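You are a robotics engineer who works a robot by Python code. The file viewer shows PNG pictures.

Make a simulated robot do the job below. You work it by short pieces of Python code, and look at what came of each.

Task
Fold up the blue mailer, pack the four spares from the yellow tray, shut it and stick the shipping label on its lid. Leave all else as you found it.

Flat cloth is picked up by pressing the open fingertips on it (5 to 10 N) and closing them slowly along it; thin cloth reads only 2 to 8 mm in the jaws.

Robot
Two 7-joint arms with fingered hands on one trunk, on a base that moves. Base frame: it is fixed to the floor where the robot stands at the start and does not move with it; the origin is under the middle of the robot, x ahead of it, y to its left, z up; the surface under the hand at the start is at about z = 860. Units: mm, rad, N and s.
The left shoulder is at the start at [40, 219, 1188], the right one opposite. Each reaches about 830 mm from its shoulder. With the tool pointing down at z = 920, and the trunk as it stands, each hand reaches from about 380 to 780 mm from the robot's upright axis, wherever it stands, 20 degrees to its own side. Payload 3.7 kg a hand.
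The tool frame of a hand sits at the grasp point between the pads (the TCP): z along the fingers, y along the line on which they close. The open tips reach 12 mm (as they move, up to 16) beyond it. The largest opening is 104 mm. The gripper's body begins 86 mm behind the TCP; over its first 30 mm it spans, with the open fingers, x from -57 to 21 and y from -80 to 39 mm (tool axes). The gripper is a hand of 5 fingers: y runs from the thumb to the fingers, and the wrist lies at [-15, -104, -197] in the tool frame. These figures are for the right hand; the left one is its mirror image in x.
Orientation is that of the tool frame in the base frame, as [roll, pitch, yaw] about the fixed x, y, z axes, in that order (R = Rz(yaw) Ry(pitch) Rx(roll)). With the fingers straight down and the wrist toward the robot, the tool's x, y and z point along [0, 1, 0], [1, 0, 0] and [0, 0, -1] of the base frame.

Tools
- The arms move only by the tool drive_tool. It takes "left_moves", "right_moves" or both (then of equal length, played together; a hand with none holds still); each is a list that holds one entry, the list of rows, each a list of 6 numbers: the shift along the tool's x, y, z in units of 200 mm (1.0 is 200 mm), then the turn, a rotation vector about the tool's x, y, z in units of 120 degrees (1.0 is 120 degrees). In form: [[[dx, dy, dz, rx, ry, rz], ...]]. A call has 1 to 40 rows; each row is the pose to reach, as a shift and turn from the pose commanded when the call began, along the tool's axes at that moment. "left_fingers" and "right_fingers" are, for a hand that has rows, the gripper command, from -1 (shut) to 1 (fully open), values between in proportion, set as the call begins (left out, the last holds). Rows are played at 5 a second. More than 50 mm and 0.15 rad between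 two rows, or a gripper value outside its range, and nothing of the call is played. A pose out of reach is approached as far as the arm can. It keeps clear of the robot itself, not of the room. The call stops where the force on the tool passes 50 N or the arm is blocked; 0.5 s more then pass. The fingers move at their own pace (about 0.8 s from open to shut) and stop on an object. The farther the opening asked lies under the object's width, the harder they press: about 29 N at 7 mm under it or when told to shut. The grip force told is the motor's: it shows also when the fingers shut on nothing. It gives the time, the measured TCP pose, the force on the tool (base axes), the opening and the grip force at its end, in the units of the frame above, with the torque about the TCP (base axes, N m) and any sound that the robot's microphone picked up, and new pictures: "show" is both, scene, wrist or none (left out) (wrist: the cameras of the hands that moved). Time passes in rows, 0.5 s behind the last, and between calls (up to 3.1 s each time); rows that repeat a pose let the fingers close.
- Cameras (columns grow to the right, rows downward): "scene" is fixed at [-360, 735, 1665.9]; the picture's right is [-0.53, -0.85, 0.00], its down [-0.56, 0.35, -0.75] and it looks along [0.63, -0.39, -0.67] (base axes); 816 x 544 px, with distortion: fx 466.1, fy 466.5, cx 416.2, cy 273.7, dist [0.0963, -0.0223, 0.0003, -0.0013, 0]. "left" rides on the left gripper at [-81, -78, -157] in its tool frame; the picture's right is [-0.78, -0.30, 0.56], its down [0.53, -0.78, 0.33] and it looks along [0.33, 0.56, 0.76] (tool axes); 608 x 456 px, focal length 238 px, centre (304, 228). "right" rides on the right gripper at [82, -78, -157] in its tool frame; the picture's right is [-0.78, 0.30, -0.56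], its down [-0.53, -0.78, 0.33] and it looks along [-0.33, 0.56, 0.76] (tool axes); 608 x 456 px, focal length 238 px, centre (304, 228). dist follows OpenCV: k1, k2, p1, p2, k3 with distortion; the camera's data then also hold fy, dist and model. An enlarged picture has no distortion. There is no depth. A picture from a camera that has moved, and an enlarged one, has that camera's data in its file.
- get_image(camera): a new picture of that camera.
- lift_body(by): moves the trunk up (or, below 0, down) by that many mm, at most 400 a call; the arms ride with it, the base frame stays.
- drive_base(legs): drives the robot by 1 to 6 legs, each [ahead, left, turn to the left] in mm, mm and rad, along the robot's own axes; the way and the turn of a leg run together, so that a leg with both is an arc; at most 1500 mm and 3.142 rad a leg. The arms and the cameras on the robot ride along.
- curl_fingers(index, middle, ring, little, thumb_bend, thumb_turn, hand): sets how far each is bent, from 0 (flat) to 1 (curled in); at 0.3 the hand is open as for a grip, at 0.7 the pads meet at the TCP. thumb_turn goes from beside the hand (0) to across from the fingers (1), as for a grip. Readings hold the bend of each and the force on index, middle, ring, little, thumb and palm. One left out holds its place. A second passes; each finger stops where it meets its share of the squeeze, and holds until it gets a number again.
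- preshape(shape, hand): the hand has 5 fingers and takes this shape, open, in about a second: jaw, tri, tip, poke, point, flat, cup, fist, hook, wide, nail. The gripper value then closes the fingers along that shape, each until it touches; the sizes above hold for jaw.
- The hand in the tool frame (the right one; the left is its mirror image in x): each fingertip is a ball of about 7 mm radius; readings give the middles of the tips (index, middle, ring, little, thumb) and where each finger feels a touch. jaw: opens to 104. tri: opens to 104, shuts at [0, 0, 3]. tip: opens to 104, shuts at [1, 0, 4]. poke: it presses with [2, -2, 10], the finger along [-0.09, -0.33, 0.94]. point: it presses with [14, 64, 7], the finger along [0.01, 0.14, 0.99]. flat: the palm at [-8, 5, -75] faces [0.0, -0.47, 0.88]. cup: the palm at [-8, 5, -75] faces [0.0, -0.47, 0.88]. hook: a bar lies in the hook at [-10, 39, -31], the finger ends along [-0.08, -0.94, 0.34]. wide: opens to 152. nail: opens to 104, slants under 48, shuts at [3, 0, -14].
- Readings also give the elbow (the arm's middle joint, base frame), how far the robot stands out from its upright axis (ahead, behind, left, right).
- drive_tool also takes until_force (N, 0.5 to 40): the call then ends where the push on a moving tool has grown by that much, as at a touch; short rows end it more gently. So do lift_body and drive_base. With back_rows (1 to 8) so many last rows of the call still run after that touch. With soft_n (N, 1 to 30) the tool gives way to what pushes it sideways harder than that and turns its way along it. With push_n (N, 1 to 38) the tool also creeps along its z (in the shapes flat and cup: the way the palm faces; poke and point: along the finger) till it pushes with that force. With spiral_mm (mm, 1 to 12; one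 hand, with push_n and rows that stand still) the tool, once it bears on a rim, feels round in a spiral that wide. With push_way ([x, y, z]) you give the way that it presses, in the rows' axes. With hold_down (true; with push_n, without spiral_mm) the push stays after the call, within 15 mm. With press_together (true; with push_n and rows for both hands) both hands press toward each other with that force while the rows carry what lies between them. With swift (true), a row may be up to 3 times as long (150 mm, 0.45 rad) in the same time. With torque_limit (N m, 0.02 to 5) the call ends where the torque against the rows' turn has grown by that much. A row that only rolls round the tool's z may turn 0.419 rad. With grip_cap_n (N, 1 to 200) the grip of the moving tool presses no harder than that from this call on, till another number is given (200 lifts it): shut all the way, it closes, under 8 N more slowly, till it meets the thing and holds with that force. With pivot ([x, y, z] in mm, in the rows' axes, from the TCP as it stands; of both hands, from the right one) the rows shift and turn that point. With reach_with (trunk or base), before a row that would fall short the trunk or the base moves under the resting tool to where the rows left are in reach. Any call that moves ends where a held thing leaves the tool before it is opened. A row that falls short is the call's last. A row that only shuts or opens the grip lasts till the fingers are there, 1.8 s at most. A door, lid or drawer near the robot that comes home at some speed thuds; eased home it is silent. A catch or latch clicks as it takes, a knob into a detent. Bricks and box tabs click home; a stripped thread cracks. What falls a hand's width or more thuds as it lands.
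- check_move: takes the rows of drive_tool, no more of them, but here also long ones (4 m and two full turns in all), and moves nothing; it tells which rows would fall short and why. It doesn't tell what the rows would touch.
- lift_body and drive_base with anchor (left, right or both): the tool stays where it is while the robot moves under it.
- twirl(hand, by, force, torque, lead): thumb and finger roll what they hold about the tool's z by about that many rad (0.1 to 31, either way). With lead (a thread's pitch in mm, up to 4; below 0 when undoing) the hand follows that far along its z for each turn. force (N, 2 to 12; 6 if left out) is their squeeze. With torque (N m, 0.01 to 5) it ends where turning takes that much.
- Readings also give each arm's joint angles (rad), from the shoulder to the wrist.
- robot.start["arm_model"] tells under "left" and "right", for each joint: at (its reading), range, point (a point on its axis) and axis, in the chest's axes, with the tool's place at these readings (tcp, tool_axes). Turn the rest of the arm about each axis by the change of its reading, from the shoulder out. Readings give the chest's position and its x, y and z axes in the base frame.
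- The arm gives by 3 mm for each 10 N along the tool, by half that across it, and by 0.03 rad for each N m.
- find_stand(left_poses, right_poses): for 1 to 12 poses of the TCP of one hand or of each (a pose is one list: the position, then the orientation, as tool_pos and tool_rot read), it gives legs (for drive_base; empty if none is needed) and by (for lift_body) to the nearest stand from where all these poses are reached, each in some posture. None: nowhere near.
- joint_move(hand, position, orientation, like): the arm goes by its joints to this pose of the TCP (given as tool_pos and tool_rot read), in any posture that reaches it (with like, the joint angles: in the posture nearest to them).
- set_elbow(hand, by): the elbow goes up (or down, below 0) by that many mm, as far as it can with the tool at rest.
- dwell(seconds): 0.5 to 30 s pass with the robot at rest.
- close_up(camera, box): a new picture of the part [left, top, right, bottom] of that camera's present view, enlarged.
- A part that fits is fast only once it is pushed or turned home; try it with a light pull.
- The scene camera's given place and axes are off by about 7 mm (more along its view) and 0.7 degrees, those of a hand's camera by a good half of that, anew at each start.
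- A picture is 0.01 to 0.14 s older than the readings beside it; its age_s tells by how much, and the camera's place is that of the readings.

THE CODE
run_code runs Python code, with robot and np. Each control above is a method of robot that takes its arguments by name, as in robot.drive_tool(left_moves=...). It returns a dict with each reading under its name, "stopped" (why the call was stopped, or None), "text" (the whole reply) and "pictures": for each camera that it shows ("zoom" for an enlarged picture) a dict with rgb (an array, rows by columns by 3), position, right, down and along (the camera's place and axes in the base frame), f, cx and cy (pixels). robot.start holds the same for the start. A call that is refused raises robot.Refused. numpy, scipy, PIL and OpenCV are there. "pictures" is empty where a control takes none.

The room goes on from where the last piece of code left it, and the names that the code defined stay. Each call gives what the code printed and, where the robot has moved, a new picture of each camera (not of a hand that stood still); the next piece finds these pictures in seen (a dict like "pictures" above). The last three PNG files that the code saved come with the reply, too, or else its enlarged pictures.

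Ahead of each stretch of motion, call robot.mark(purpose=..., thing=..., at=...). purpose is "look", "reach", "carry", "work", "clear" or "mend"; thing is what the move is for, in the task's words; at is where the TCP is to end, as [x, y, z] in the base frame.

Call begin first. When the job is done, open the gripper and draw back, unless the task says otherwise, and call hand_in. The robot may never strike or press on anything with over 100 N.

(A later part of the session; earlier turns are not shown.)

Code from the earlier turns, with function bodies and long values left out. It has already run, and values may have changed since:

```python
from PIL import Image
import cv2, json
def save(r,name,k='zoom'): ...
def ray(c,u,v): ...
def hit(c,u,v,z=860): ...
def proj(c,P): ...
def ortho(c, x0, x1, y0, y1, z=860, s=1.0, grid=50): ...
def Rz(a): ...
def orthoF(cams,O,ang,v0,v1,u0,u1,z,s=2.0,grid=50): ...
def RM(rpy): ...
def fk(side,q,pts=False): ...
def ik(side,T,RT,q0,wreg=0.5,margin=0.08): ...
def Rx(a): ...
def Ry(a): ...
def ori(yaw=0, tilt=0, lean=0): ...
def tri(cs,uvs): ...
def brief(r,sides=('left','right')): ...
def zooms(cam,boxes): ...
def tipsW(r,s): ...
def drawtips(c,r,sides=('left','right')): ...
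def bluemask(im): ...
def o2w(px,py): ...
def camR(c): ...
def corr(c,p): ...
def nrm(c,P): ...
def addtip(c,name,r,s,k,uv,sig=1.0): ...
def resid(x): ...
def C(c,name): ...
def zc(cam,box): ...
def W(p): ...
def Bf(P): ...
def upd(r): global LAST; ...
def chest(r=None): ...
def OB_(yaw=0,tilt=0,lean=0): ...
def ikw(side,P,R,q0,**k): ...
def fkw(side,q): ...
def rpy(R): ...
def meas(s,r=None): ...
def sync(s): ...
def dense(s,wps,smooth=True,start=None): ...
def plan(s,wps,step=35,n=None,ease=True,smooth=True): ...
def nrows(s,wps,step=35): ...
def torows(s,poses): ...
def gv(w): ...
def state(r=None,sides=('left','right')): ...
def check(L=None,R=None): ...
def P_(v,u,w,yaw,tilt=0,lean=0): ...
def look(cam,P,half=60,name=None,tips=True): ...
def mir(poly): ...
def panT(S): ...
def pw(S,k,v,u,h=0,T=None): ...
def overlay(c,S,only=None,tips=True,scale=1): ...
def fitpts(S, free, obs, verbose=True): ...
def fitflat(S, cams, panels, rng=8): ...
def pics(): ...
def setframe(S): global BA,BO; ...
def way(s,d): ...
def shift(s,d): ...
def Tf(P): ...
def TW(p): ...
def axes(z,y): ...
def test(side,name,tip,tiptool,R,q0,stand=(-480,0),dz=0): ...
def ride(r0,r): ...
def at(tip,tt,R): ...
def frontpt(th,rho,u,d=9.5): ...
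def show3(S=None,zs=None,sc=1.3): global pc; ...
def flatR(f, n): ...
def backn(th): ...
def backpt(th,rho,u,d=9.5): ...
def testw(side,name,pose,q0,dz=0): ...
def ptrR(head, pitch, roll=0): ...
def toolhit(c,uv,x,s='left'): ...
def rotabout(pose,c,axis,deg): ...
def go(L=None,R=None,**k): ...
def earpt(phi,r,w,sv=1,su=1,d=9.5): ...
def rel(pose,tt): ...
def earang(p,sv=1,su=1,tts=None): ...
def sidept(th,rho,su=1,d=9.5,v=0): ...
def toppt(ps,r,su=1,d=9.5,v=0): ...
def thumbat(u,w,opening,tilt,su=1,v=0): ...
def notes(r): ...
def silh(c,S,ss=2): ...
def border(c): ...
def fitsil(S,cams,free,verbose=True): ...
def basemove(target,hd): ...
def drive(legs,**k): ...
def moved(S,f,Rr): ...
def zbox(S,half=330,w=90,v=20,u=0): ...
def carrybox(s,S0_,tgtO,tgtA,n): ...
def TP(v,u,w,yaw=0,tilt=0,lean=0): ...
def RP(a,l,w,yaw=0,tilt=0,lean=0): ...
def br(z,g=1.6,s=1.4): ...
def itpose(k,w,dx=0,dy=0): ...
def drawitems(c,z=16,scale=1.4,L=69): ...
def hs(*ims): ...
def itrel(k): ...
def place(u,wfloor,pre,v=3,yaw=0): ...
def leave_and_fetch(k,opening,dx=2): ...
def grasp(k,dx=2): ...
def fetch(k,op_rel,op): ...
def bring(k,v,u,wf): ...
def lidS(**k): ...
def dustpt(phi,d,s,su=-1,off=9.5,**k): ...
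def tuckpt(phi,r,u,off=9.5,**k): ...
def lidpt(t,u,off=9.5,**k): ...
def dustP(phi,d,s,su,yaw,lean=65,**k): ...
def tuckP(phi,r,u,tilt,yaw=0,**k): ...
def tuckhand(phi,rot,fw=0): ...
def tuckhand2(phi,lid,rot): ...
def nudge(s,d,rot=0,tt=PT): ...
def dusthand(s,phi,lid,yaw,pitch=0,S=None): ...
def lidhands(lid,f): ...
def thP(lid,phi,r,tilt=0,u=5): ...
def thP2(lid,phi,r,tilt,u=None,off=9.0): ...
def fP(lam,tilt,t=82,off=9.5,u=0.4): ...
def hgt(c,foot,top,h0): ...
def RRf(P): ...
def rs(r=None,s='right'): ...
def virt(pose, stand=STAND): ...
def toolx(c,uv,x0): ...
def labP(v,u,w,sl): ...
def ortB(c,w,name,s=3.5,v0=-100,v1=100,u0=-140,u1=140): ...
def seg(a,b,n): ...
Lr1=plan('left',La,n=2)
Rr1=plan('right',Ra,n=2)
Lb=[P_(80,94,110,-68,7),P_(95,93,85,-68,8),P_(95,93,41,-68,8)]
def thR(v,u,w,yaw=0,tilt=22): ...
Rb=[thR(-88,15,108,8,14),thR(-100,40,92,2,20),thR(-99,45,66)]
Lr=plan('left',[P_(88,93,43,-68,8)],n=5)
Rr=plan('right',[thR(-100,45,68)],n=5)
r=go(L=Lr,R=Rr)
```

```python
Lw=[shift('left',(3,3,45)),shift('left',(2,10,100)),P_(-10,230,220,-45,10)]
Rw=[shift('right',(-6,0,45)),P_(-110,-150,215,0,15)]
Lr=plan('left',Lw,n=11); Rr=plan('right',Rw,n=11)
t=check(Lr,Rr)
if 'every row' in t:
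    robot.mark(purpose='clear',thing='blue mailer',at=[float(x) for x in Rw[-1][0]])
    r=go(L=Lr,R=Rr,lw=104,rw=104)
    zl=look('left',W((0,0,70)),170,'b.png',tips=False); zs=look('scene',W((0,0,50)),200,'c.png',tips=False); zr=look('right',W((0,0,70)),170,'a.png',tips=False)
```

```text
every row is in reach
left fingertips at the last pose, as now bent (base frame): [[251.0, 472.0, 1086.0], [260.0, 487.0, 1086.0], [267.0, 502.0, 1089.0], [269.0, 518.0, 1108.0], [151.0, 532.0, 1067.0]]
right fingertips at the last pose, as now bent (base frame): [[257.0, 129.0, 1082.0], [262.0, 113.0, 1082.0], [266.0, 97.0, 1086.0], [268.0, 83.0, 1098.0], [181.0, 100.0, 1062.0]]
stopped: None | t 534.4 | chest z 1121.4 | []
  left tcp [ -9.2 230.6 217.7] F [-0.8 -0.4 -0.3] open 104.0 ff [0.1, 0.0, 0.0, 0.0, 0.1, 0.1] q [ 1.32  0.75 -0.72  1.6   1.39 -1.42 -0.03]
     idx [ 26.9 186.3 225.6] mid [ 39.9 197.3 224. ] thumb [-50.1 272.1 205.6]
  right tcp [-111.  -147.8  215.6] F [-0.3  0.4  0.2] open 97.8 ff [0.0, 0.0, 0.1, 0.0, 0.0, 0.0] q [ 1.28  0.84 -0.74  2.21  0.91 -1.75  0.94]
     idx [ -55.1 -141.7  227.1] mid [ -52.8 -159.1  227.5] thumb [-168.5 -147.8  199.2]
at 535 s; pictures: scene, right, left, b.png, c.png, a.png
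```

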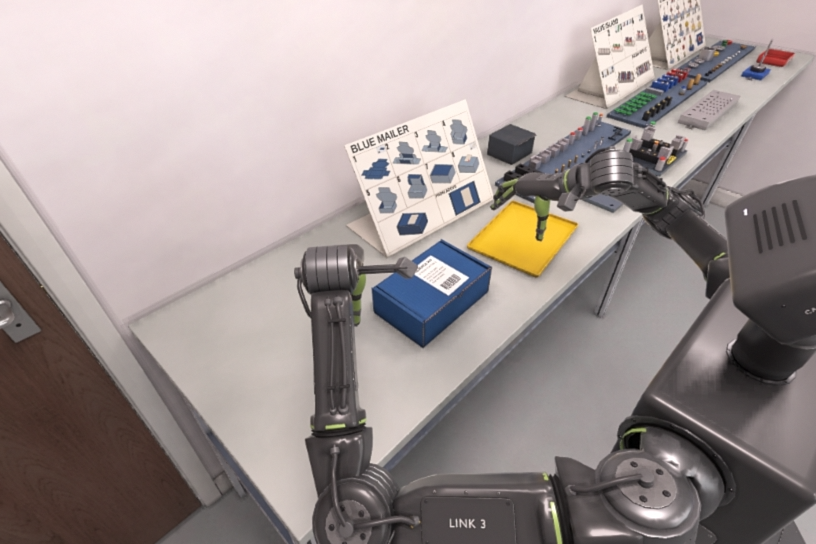

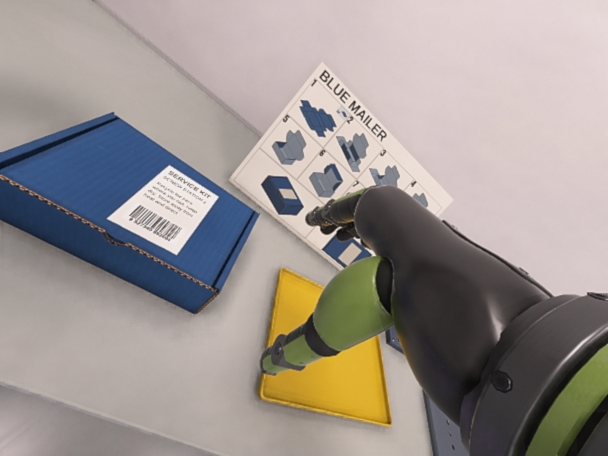

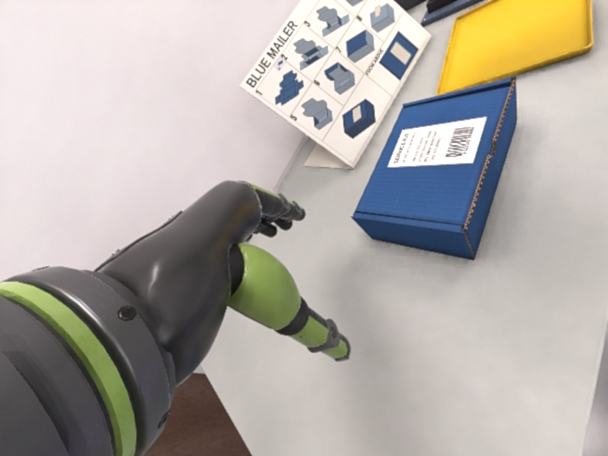

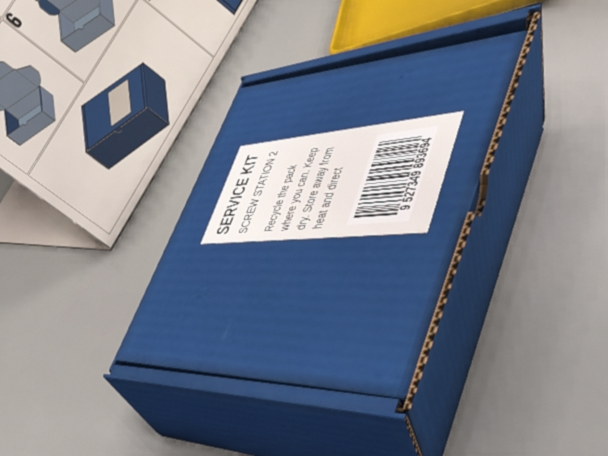

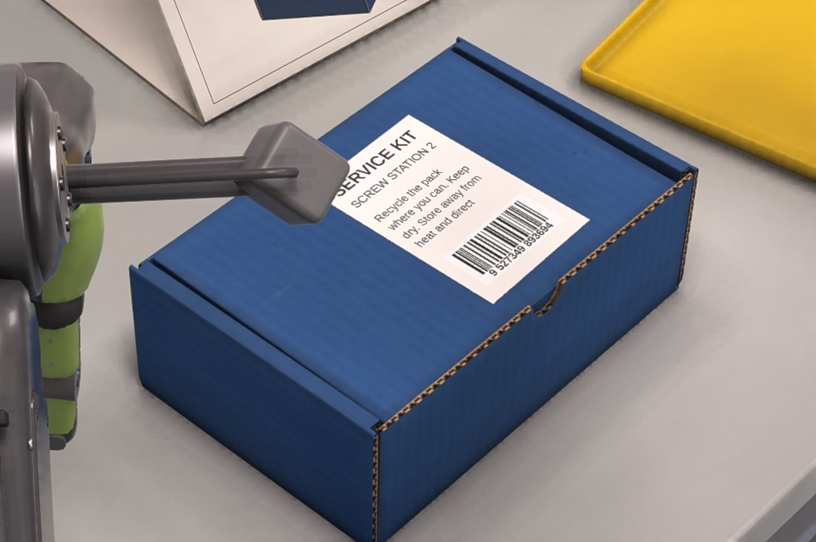

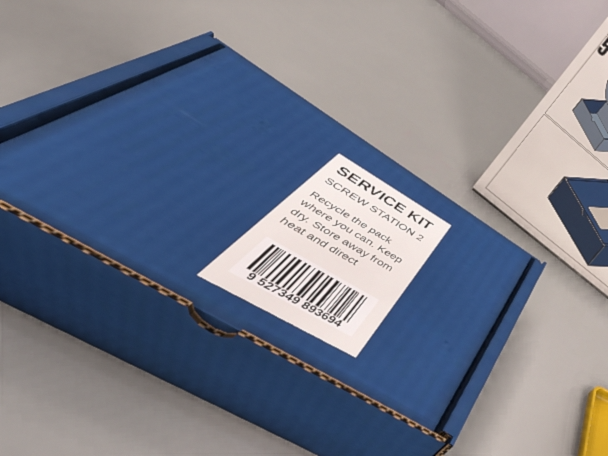

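```python
for k,cs,uv in [('lab BL',[zl,zr],[(201,244),(338,153)]),('lab BR',[zl,zr,zs],[(240,145),(450,226),(410,115)]),('lab FR',[zl,zr,zs],[(464,111),(356,357),(589,218)]),('lab FL',[zl,zr,zs],[(428,233),(197,275),(494,303)]),
                ('wall L back top',[zl,zr,zs],[(104,376),(211,32),(131,266)]),('wall R back top',[zl,zr,zs],[(242,77),(545,262),(459,38)]),('front R top',[zl,zr,zs],[(538,11),(449,441),(695,173)]),('front L top',[zl,zs],[(406,410),(380,431)])]:
    P3,e3=tri(cs,uv); print(k,np.round(Bf(P3),1),np.round(e3,1))
s0=robot.start['pictures']['scene']['rgb']; s1=robot.get_image(camera='scene')['pictures']['scene']['rgb']
Image.fromarray(np.vstack([cv2.resize(s[0:300,330:816],None,fx=2.2,fy=2.2,interpolation=cv2.INTER_CUBIC) for s in (s0,s1)])).save('a.png')
za=look('scene',W((0,-115,80)),95,None); zb=look('scene',W((0,115,80)),95,None)
Image.fromarray(np.hstack([za['rgb'],zb['rgb']])).save('b.png')
```

```text
lab BL [52.5 14.9 82.6] [0.2 0.2]
lab BR [ 51.7 -61.5  83.2] [0.5 0.6 0.3]
lab FR [-61.3 -60.9  79.6] [0.7 0.3 0.9]
lab FL [-61.3  15.   79.1] [0.6 0.2 0.7]
wall L back top [ 82.  109.   82.1] [0.4 0.2 0.6]
wall R back top [  72.4 -127.9   82.8] [0.8 0.5 0.4]
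front R top [ -81.2 -120.9   80.7] [0.7 0.7 0.7]
front L top [-72.6 111.2  81.3] [0. 0.]
at 538 s; pictures: a.png, b.png
```

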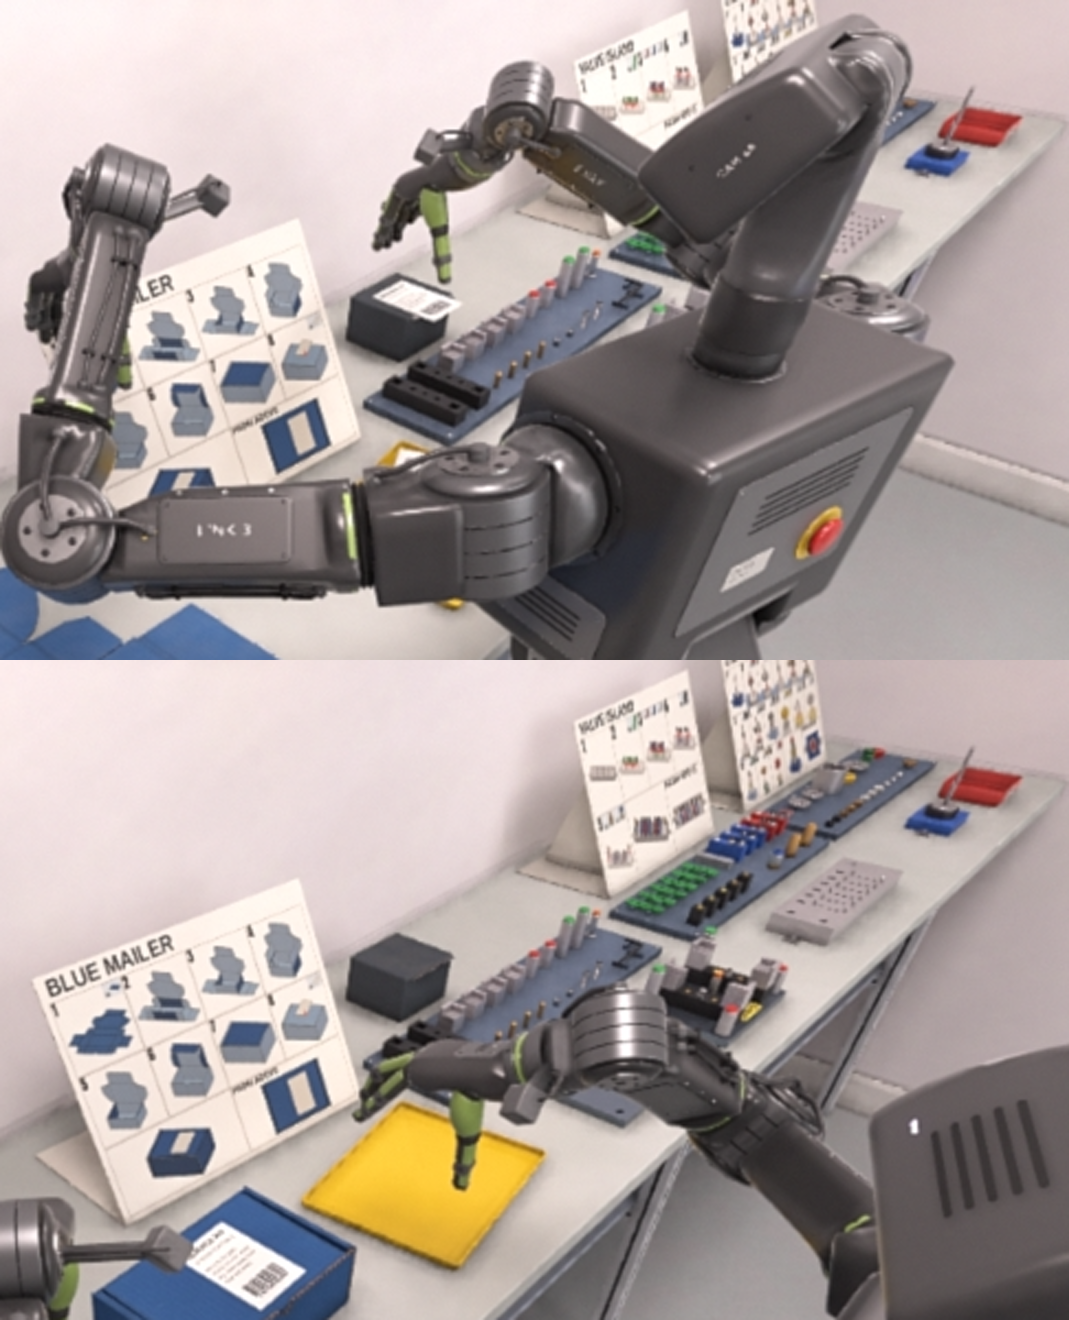

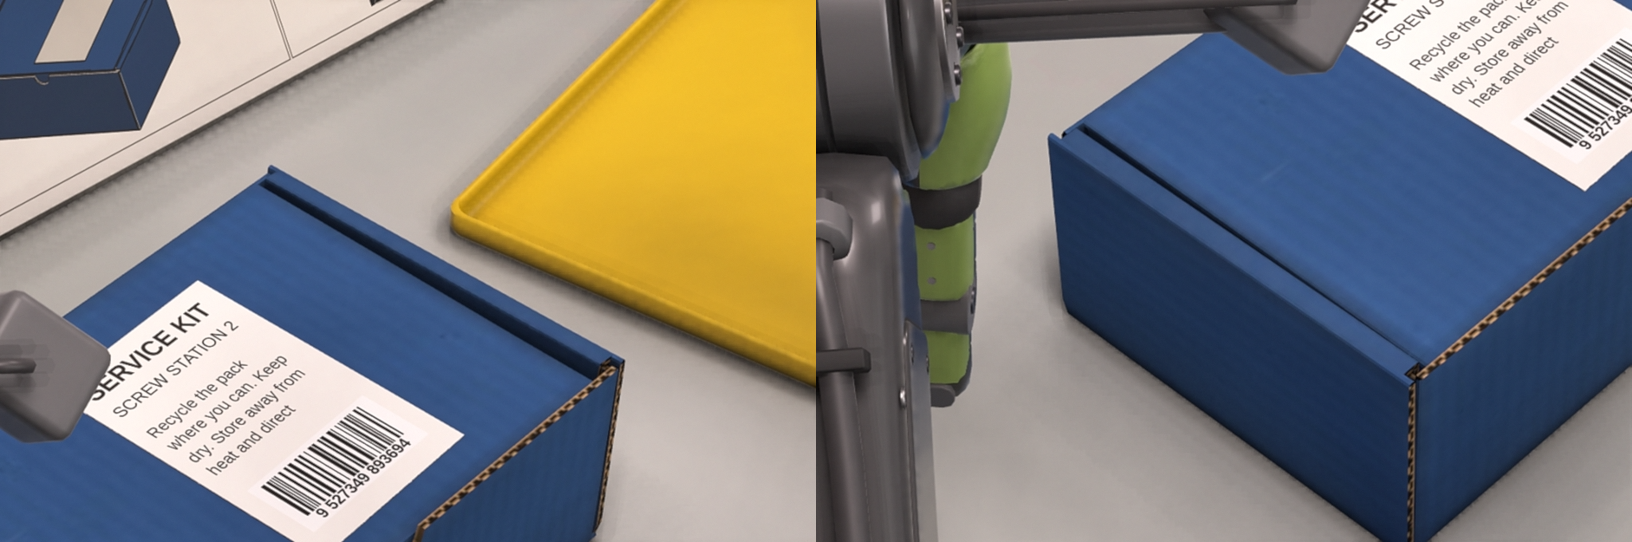

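Request:
hand_in()

```text
Handed in.
```

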